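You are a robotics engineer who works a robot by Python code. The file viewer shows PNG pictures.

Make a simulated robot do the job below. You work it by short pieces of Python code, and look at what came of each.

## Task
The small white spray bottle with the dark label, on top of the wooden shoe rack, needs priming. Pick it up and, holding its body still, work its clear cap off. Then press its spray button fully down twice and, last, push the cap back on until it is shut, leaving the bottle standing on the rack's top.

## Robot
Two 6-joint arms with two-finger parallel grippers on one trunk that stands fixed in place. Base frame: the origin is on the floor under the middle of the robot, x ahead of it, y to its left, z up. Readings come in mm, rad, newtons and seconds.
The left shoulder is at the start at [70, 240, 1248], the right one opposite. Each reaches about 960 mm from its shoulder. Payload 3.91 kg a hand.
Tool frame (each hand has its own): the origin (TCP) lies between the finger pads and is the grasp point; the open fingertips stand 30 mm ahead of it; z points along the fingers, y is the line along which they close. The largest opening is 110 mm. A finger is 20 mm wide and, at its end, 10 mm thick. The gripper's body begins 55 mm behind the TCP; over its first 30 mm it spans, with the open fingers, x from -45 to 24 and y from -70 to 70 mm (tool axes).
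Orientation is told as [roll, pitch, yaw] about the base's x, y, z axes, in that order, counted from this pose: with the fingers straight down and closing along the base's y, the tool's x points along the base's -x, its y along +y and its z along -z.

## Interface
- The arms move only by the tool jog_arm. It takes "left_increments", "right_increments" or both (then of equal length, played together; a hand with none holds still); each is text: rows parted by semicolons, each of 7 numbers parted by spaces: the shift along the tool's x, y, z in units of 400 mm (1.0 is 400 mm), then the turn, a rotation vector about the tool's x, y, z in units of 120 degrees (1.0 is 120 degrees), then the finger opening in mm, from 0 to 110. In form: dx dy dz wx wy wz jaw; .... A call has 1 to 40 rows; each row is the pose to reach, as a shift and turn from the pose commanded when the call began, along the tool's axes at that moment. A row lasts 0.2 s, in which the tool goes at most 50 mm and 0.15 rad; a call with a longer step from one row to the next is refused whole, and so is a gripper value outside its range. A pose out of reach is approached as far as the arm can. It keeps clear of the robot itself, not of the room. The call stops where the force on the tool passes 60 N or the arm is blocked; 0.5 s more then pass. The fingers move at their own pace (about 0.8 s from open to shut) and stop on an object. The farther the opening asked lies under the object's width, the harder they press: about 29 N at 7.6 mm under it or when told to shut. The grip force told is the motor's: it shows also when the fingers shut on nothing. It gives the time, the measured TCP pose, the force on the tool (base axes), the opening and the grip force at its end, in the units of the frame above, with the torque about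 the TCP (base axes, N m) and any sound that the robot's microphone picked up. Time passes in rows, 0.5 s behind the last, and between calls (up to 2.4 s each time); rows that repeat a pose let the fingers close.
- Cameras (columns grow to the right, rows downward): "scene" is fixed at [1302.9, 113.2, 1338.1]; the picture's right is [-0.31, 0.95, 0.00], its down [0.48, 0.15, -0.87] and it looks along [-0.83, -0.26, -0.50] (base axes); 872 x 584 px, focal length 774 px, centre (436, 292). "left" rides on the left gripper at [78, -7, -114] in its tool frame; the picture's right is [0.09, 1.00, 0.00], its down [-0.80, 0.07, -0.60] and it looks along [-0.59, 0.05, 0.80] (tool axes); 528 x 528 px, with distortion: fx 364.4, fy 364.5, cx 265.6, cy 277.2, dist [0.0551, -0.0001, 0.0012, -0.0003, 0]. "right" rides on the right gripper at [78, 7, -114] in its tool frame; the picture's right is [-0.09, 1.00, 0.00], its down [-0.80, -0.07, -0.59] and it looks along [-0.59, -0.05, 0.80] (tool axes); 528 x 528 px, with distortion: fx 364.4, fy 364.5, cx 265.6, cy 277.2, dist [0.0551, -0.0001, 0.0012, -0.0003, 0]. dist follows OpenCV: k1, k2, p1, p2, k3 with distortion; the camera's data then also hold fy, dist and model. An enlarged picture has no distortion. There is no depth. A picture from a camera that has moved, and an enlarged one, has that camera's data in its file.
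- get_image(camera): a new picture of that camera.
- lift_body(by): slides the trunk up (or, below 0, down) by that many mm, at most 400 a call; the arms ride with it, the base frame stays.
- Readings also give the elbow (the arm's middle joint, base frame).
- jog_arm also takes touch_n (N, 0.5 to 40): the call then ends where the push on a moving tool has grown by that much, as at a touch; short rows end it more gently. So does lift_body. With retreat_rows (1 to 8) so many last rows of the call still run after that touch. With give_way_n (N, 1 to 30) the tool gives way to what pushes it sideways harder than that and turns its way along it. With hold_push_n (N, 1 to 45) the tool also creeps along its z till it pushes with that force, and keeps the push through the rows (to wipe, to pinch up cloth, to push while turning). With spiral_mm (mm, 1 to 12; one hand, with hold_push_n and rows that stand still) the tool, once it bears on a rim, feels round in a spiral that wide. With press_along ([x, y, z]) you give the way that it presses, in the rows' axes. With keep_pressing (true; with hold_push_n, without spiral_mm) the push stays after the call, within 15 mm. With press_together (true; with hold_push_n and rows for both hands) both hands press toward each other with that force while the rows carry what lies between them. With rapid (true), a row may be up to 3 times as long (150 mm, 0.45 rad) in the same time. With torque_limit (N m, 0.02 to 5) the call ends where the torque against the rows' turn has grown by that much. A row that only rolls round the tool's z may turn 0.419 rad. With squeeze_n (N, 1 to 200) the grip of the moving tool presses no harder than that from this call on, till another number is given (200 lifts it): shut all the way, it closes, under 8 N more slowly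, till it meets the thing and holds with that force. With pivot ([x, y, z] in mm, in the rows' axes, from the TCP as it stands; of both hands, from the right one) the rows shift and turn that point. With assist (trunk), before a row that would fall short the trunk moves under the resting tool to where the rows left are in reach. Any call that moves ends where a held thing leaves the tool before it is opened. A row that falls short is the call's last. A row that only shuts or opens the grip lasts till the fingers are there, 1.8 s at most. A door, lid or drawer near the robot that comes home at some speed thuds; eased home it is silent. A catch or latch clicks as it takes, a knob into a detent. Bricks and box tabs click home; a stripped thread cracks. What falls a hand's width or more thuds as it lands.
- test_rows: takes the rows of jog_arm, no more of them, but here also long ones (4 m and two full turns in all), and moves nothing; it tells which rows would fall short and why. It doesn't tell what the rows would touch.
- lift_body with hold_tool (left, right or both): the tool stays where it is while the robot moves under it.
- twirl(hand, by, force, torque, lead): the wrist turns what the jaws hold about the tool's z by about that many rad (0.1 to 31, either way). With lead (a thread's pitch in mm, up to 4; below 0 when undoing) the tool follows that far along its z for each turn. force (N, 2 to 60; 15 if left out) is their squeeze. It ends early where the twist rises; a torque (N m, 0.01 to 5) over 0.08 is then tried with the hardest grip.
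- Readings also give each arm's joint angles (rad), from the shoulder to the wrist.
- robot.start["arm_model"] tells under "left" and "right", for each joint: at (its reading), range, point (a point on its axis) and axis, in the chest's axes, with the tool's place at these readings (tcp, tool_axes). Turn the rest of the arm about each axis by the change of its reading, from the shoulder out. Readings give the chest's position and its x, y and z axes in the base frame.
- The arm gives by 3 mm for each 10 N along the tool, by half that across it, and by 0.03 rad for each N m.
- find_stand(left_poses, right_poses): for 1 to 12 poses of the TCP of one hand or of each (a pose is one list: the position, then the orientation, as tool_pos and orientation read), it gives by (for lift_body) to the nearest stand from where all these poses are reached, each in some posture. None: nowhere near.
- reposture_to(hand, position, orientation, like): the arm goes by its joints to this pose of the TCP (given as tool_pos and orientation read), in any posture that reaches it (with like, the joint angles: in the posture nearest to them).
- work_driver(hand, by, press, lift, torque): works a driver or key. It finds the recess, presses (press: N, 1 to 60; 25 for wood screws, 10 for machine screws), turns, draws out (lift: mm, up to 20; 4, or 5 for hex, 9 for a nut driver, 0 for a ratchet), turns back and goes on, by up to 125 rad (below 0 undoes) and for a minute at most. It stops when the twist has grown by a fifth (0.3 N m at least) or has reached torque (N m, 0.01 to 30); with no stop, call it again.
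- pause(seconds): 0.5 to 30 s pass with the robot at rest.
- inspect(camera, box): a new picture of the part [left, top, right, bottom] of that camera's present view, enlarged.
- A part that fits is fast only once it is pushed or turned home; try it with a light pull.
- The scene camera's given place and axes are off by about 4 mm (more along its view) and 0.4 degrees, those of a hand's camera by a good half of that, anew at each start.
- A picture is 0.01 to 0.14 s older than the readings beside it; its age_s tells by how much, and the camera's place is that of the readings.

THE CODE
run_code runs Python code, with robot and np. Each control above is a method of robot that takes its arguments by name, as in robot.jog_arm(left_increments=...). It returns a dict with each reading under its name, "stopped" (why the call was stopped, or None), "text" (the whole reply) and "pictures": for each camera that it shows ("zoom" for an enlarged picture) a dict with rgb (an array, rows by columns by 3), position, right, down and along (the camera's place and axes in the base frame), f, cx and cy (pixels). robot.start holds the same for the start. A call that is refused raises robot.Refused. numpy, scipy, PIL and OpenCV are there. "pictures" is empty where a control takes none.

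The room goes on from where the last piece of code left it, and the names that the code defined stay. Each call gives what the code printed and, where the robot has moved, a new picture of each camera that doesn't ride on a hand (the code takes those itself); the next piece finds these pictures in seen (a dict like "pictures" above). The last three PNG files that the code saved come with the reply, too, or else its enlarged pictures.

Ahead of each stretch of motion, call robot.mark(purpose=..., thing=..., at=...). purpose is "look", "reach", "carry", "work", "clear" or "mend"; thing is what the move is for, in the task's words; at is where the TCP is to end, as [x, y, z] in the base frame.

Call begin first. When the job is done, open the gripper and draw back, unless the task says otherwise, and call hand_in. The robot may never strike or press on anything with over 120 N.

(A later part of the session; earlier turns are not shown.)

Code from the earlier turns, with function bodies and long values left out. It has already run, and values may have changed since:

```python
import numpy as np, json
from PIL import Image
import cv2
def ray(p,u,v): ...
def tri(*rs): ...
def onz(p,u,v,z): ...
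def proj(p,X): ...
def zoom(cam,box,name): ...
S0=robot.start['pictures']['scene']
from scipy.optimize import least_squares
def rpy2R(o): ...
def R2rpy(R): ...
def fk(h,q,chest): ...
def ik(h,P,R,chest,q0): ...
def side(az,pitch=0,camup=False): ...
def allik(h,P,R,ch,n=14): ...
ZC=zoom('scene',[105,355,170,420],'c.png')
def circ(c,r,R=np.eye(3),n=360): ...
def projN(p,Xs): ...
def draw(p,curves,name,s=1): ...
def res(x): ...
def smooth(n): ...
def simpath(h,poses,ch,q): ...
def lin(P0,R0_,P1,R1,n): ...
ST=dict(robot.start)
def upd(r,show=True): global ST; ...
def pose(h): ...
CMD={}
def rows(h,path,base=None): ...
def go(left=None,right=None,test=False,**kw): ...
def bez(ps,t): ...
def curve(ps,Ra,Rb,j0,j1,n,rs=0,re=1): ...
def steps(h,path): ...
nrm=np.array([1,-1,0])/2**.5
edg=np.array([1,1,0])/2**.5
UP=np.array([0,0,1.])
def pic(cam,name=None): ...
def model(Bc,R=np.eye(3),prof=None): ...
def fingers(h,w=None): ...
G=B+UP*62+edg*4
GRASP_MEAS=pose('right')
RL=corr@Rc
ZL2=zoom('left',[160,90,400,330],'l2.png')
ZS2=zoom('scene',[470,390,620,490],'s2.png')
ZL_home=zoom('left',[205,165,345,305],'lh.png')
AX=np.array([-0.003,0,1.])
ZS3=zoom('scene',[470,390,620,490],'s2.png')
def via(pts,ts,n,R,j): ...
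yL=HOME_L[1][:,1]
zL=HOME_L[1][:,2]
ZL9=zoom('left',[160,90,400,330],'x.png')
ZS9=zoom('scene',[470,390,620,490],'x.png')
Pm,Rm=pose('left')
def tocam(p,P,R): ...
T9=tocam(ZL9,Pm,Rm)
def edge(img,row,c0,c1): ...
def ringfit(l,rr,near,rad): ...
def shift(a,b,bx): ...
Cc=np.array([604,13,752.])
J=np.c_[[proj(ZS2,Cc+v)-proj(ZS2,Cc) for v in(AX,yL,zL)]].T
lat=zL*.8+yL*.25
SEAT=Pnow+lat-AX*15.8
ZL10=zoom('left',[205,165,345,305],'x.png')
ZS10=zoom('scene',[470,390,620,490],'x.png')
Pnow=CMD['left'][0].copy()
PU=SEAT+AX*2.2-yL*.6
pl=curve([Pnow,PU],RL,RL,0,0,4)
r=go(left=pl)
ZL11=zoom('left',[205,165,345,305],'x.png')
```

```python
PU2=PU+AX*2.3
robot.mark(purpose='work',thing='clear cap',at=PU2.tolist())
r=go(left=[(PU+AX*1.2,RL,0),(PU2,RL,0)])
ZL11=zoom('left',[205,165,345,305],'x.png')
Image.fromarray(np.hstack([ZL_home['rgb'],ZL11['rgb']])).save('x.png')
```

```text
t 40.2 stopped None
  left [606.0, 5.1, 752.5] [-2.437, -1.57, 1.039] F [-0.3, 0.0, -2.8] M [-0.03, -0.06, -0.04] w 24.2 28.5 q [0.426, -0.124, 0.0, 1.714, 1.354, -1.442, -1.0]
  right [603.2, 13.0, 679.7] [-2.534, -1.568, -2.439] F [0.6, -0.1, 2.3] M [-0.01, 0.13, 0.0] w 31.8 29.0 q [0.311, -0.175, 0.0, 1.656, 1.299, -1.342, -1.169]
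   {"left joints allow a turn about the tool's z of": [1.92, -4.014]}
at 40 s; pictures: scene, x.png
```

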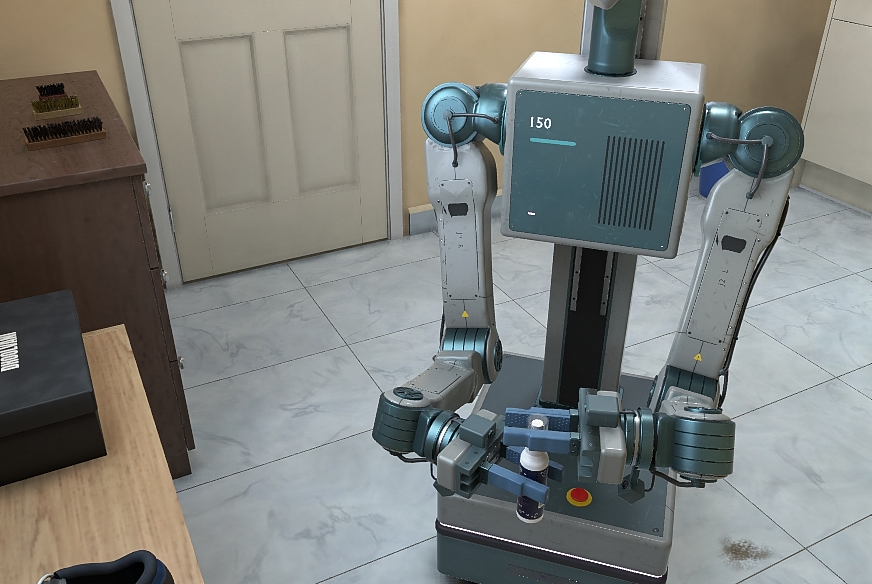

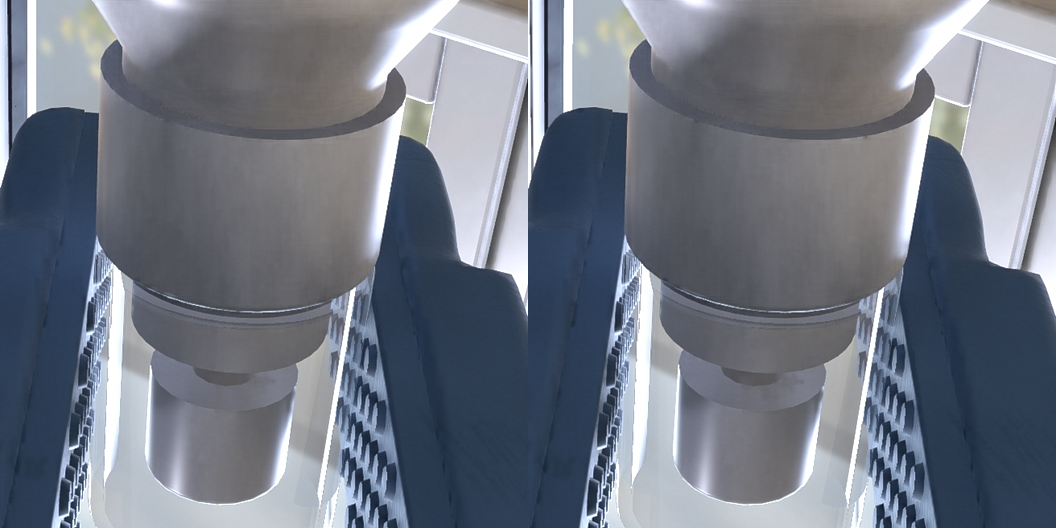

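```python
back=PU-zL*120
pl=[(PU,RL,60)]*4+curve([PU,back],RL,RL,60,80,7)
print(go(left=pl,test=True))
robot.mark(purpose='clear',thing='clear cap',at=back.tolist())
r=go(left=[(PU2,RL,60)])
assert r['left_grip_width']>40
r=go(left=curve([PU2,back],RL,RL,60,80,7))
ZS12=zoom('scene',[505,405,570,460],'s12.png')
SET=G+nrm*14+edg*22
Pn,Rn=CMD['right'];n=31;E=SET+UP*12
pr=curve([Pn,[580,-200,770],E+UP*160-nrm*50,E+UP*90,E],Rn,side(-45),0,0,n,re=.9)
t=go(right=pr,test=True);print(steps('right',pr),t)
a=simpath('right',[p[:2] for p in pr],np.array(ST['chest position']),np.array(ST['right_joint angles']));print(np.abs(np.diff(a,axis=0)).max(0),a[:,5].max())
if t.strip()=='every row is in reach' and not r.get('heard'):
    robot.mark(purpose='carry',thing='small white spray bottle',at=SET.tolist())
    r=go(right=pr)
    print(pose('right')[1],GRASP_MEAS)
    pic('right','r13.png');zoom('scene',[75,350,255,490],'s13.png')
```

```text
every row is in reach
t 40.9 stopped None
  left [604.6, 5.2, 754.3] [-2.301, -1.568, 0.901] F [-0.2, -0.1, 0.5] M [0.0, 0.01, 0.02] w 60.0 0.0 q [0.431, -0.124, 0.0, 1.714, 1.354, -1.442, -0.995]
  right [604.7, 12.1, 678.8] [-1.913, -1.569, -3.061] F [-0.6, -0.3, -0.6] M [0.01, 0.02, -0.02] w 31.8 29.0 q [0.311, -0.175, 0.0, 1.656, 1.297, -1.344, -1.173]
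   {'left_mean force': [-0.49, 0.18, -1.67], 'right_mean force': [0.37, -0.27, 0.84], "left joints allow a turn about the tool's z of": [1.92, -4.014]}
t 42.8 stopped None
  left [584.7, 124.3, 750.9] [-1.329, -1.566, -0.065] F [-0.1, 0.8, 0.0] M [0.03, -0.02, -0.01] w 80.4 0.1 q [0.379, 0.201, 0.0, 1.775, 1.669, -1.386, -0.977]
  right [604.8, 12.4, 678.9] [-1.714, -1.567, 3.022] F [-0.8, -0.3, -1.2] M [-0.01, 0.01, -0.01] w 31.8 28.9 q [0.311, -0.175, 0.0, 1.656, 1.297, -1.344, -1.173]
   {"left joints allow a turn about the tool's z of": [1.92, -3.84]}
(np.float64(38.92296516094473), 0.11256283003250765) every row is in reach
[0.038 0.112 0.    0.054 0.357 0.124 0.384 0.   ] -0.3235351853296813
t 49.6 stopped None
  left [585.2, 122.9, 751.7] [-1.195, -1.566, -0.201] F [-0.6, 0.0, -0.2] M [0.02, 0.03, -0.01] w 80.4 0.1 q [0.379, 0.201, 0.0, 1.773, 1.67, -1.386, -0.979]
  right [624.6, -545.2, 635.8] [0.445, -1.567, -1.227] F [-0.2, 0.0, -0.8] M [-0.02, -0.01, -0.02] w 31.8 29.3 q [0.117, 0.454, 0.0, 1.689, -0.908, -0.857, 1.276]
   {"right joints allow a turn about the tool's z of": [1.745, -4.189]}
[[-0.001  0.705  0.71 ]
 [ 0.004  0.71  -0.705]
 [-1.     0.002 -0.003]] (array([ 598.5, -548.8,  624.6]), array([[ 0.001,  0.706,  0.708],
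       [-0.001,  0.708, -0.706],
       [-1.   ,  0.   ,  0.001]]))
at 50 s; pictures: scene, s12.png, r13.png, s13.png
```

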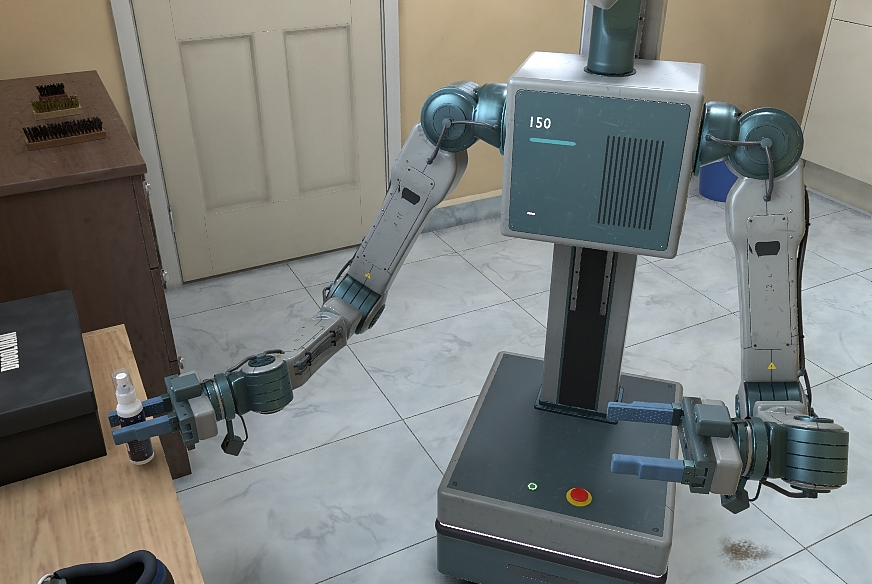

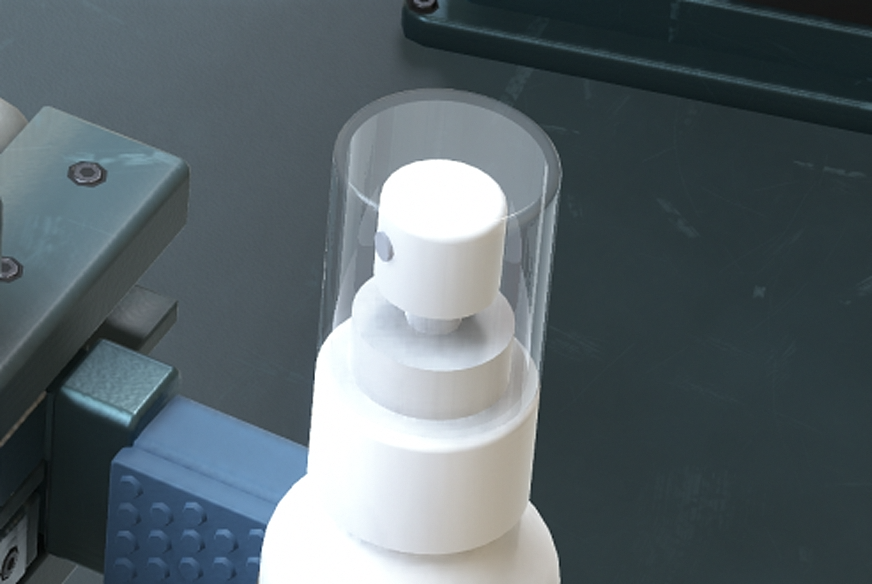

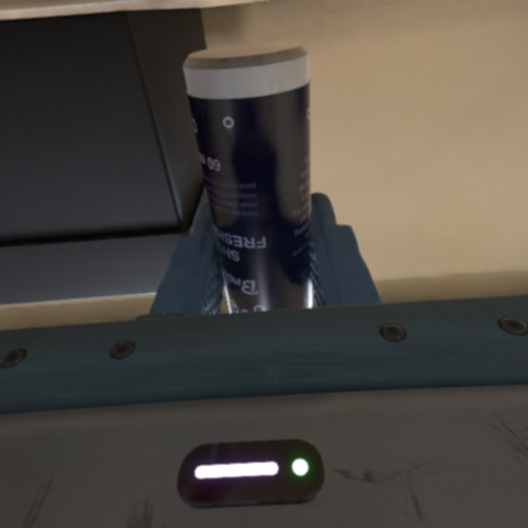

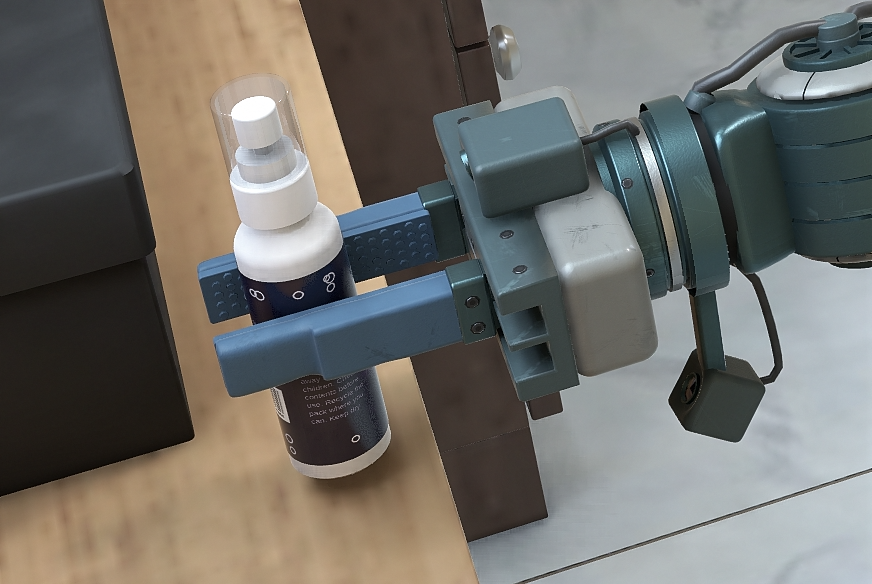

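```python
robot.mark(purpose='carry',thing='small white spray bottle',at=SET.tolist())
pr=[(E-UP*d,side(-45),0) for d in (2,5,7.5,9.5,11,12,12.8,13.5)]
r=go(right=pr,touch_n=3)
pic('right','r13.png');zoom('scene',[75,350,255,490],'s13.png');
```

```text
t 51.9 stopped stopped in row 8 (right hand): the force on the tool changed by as much as was asked; the commanded pose now lies on the row's line, as far along as the tool got
  left [585.0, 123.2, 751.7] [-1.251, -1.565, -0.144] F [0.1, 0.6, -0.9] M [-0.01, -0.03, -0.01] w 80.4 0.1 q [0.379, 0.201, 0.0, 1.773, 1.67, -1.386, -0.979]
  right [625.2, -543.9, 623.6] [0.244, -1.568, -1.026] F [-1.3, 0.1, 2.0] M [-0.04, 0.01, 0.0] w 31.8 29.3 q [0.113, 0.442, 0.0, 1.665, -0.939, -0.841, 1.304]
   {"right joints allow a turn about the tool's z of": [1.571, -4.189], 'stopped in row 8 (right hand)': "the force on the tool changed by as much as was asked; the commanded pose now lies on the row's line, as far along as the tool got"}
at 52 s; pictures: scene, r13.png, s13.png
```

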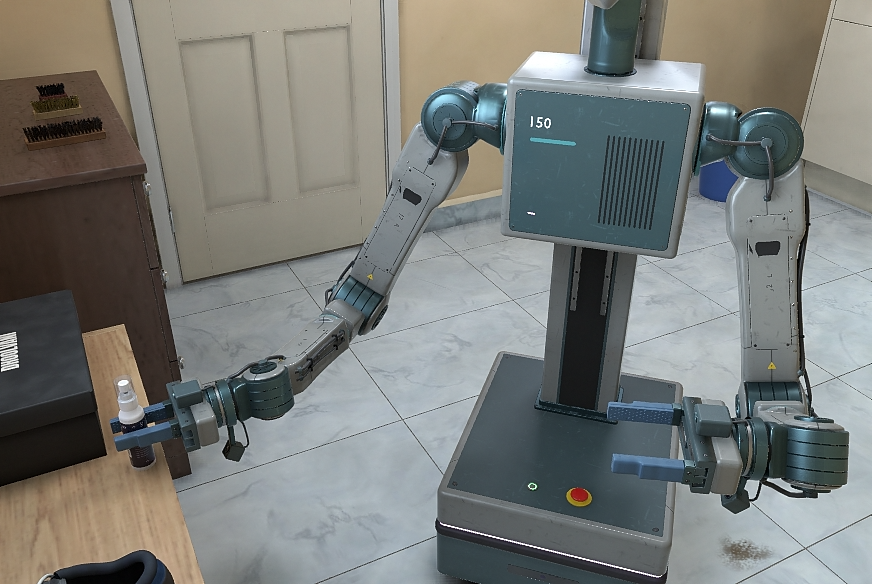

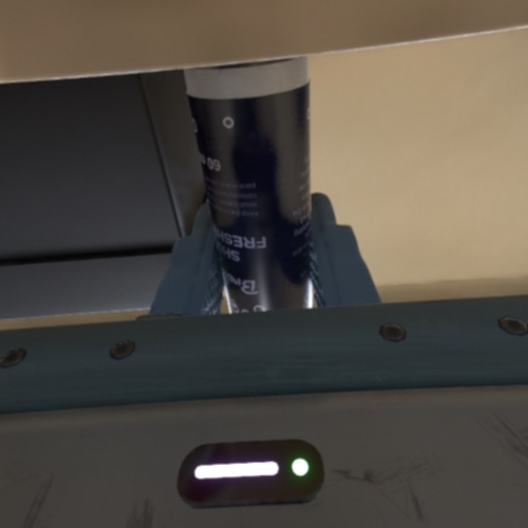

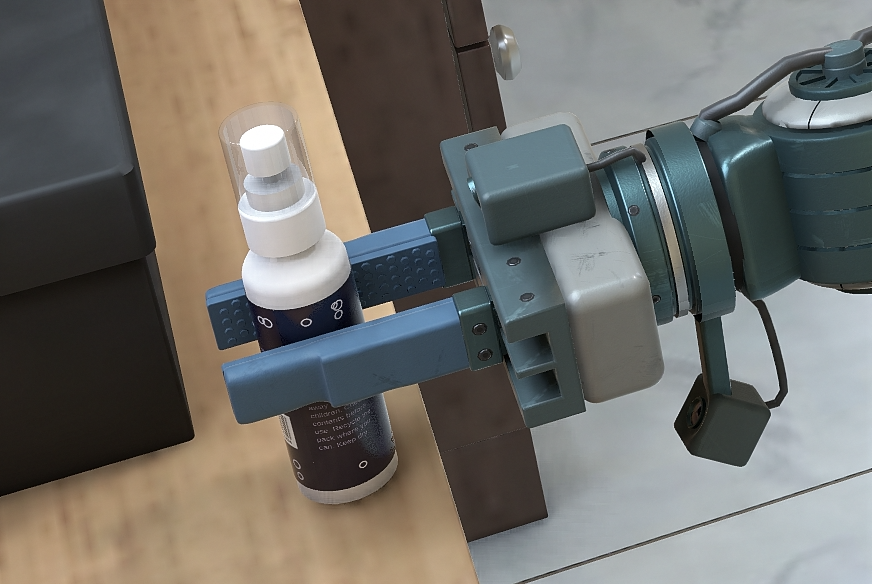

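```python
Pn,Rn=CMD['right'];out=Pn-Rn[:,2]*130+UP*20
print(go(right=curve([Pn,Pn-Rn[:,2]*70,out],Rn,Rn,62,80,8),test=True))
robot.mark(purpose='clear',thing='small white spray bottle',at=out.tolist())
r=go(right=[(Pn,Rn,62)])
assert r['right_grip_width']>55
r=go(right=curve([Pn,Pn-Rn[:,2]*70,out],Rn,Rn,62,80,8))
pic('right','r14.png');zoom('scene',[80,360,200,480],'s14.png')
Zf=zoom('scene',[97,366,162,431],'x.png')
Image.fromarray(np.hstack([ZC['rgb'][:,230:680],Zf['rgb'][:,230:680]])).save('x.png')
S9=pic('scene');print('box shift',shift(S0['rgb'],S9['rgb'],(40,285,108,465)),'shoe',shift(S0['rgb'],S9['rgb'],(50,545,180,580)))
```

```text
every row is in reach
t 52.8 stopped None
  left [585.1, 123.0, 751.8] [-1.202, -1.567, -0.196] F [-0.1, 0.2, -0.2] M [-0.01, 0.0, -0.01] w 80.4 0.0 q [0.379, 0.201, 0.0, 1.773, 1.67, -1.386, -0.979]
  right [625.2, -544.0, 623.1] [0.028, -1.564, -0.81] F [0.2, -0.2, 0.4] M [-0.02, 0.04, 0.01] w 61.5 0.1 q [0.113, 0.442, 0.0, 1.665, -0.939, -0.841, 1.302]
   {'left_mean force': [0.07, 0.15, 0.19], 'right_mean force': [-0.16, 0.01, 0.54], "right joints allow a turn about the tool's z of": [1.571, -4.189]}
t 54.8 stopped None
  left [585.1, 123.3, 751.8] [-1.286, -1.567, -0.113] F [-0.5, 0.3, -0.9] M [-0.02, 0.0, 0.0] w 80.4 0.1 q [0.379, 0.201, 0.0, 1.773, 1.67, -1.386, -0.979]
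  right [532.2, -450.2, 642.5] [2.136, -1.565, -2.916] F [0.0, 0.3, -0.4] M [0.0, 0.03, 0.01] w 78.7 0.1 q [-0.099, 0.283, 0.0, 2.019, -1.03, -0.949, 1.168]
   {"right joints allow a turn about the tool's z of": [1.745, -4.189]}
box shift [-0.038  0.025] shoe [ 0.004 -0.001]
at 55 s; pictures: scene, r14.png, s14.png, x.png
```

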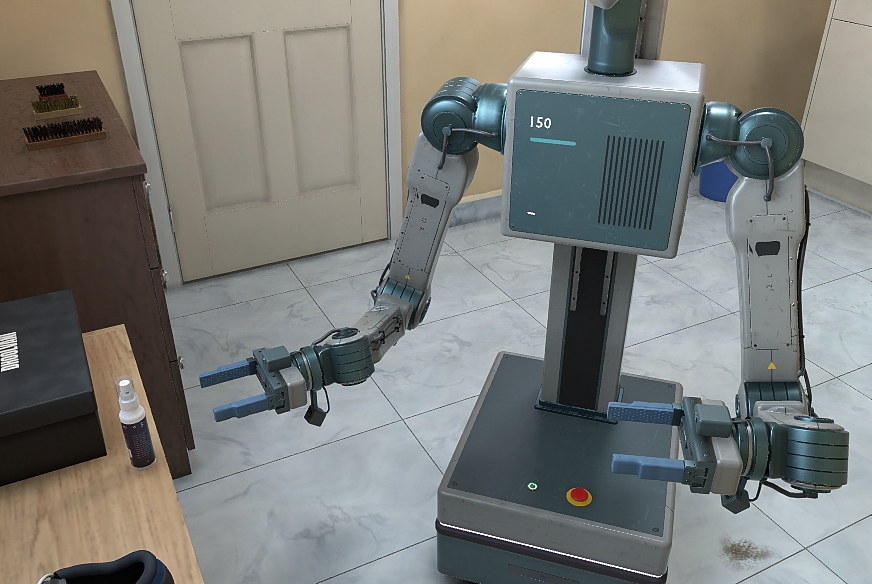

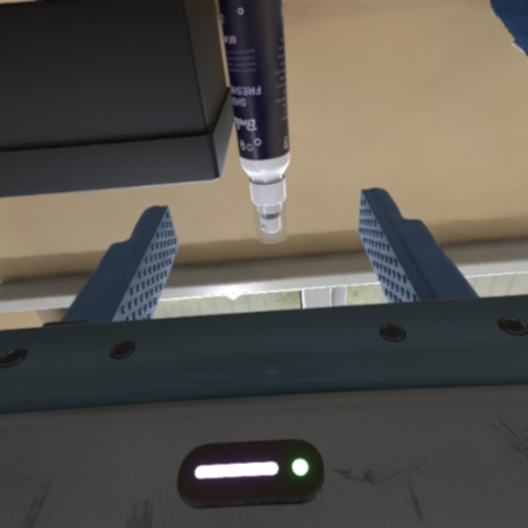

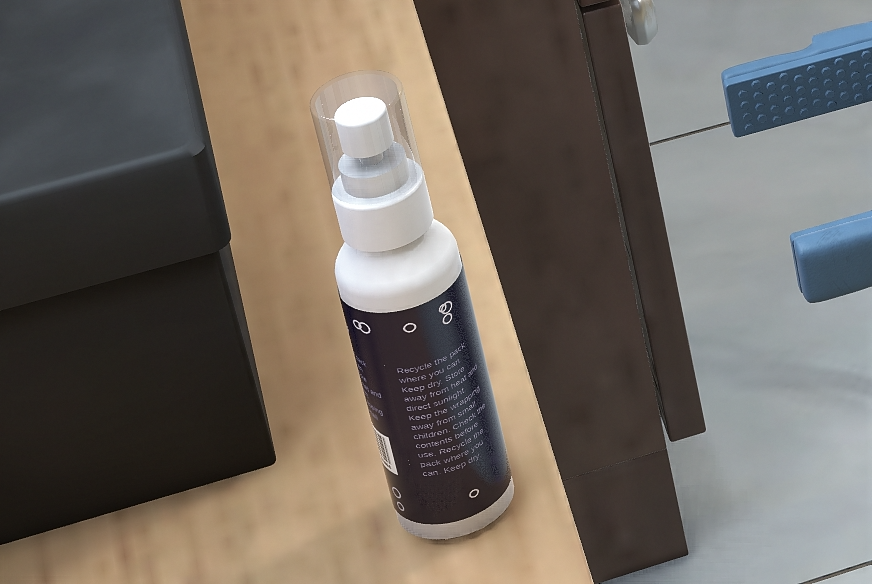

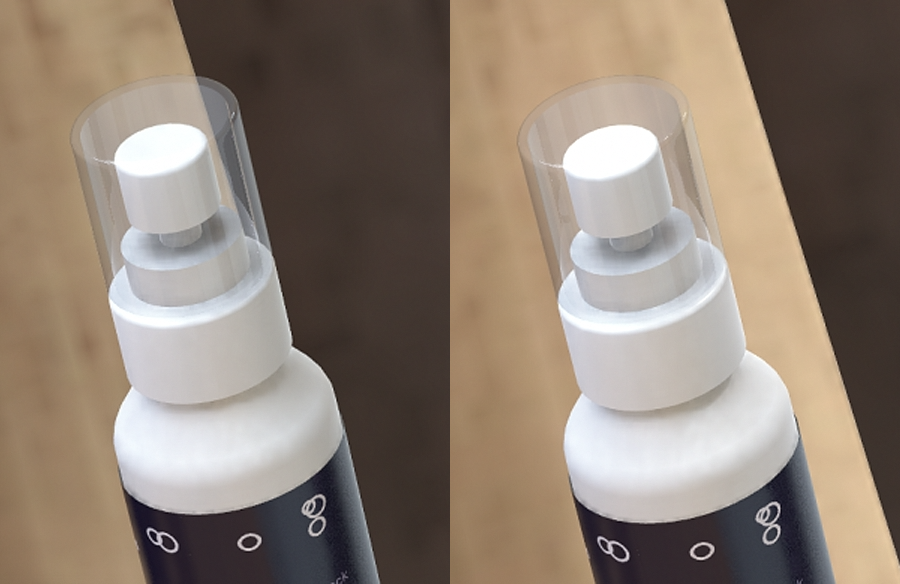

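Request:
hand_in()

```text
Handed in.
```

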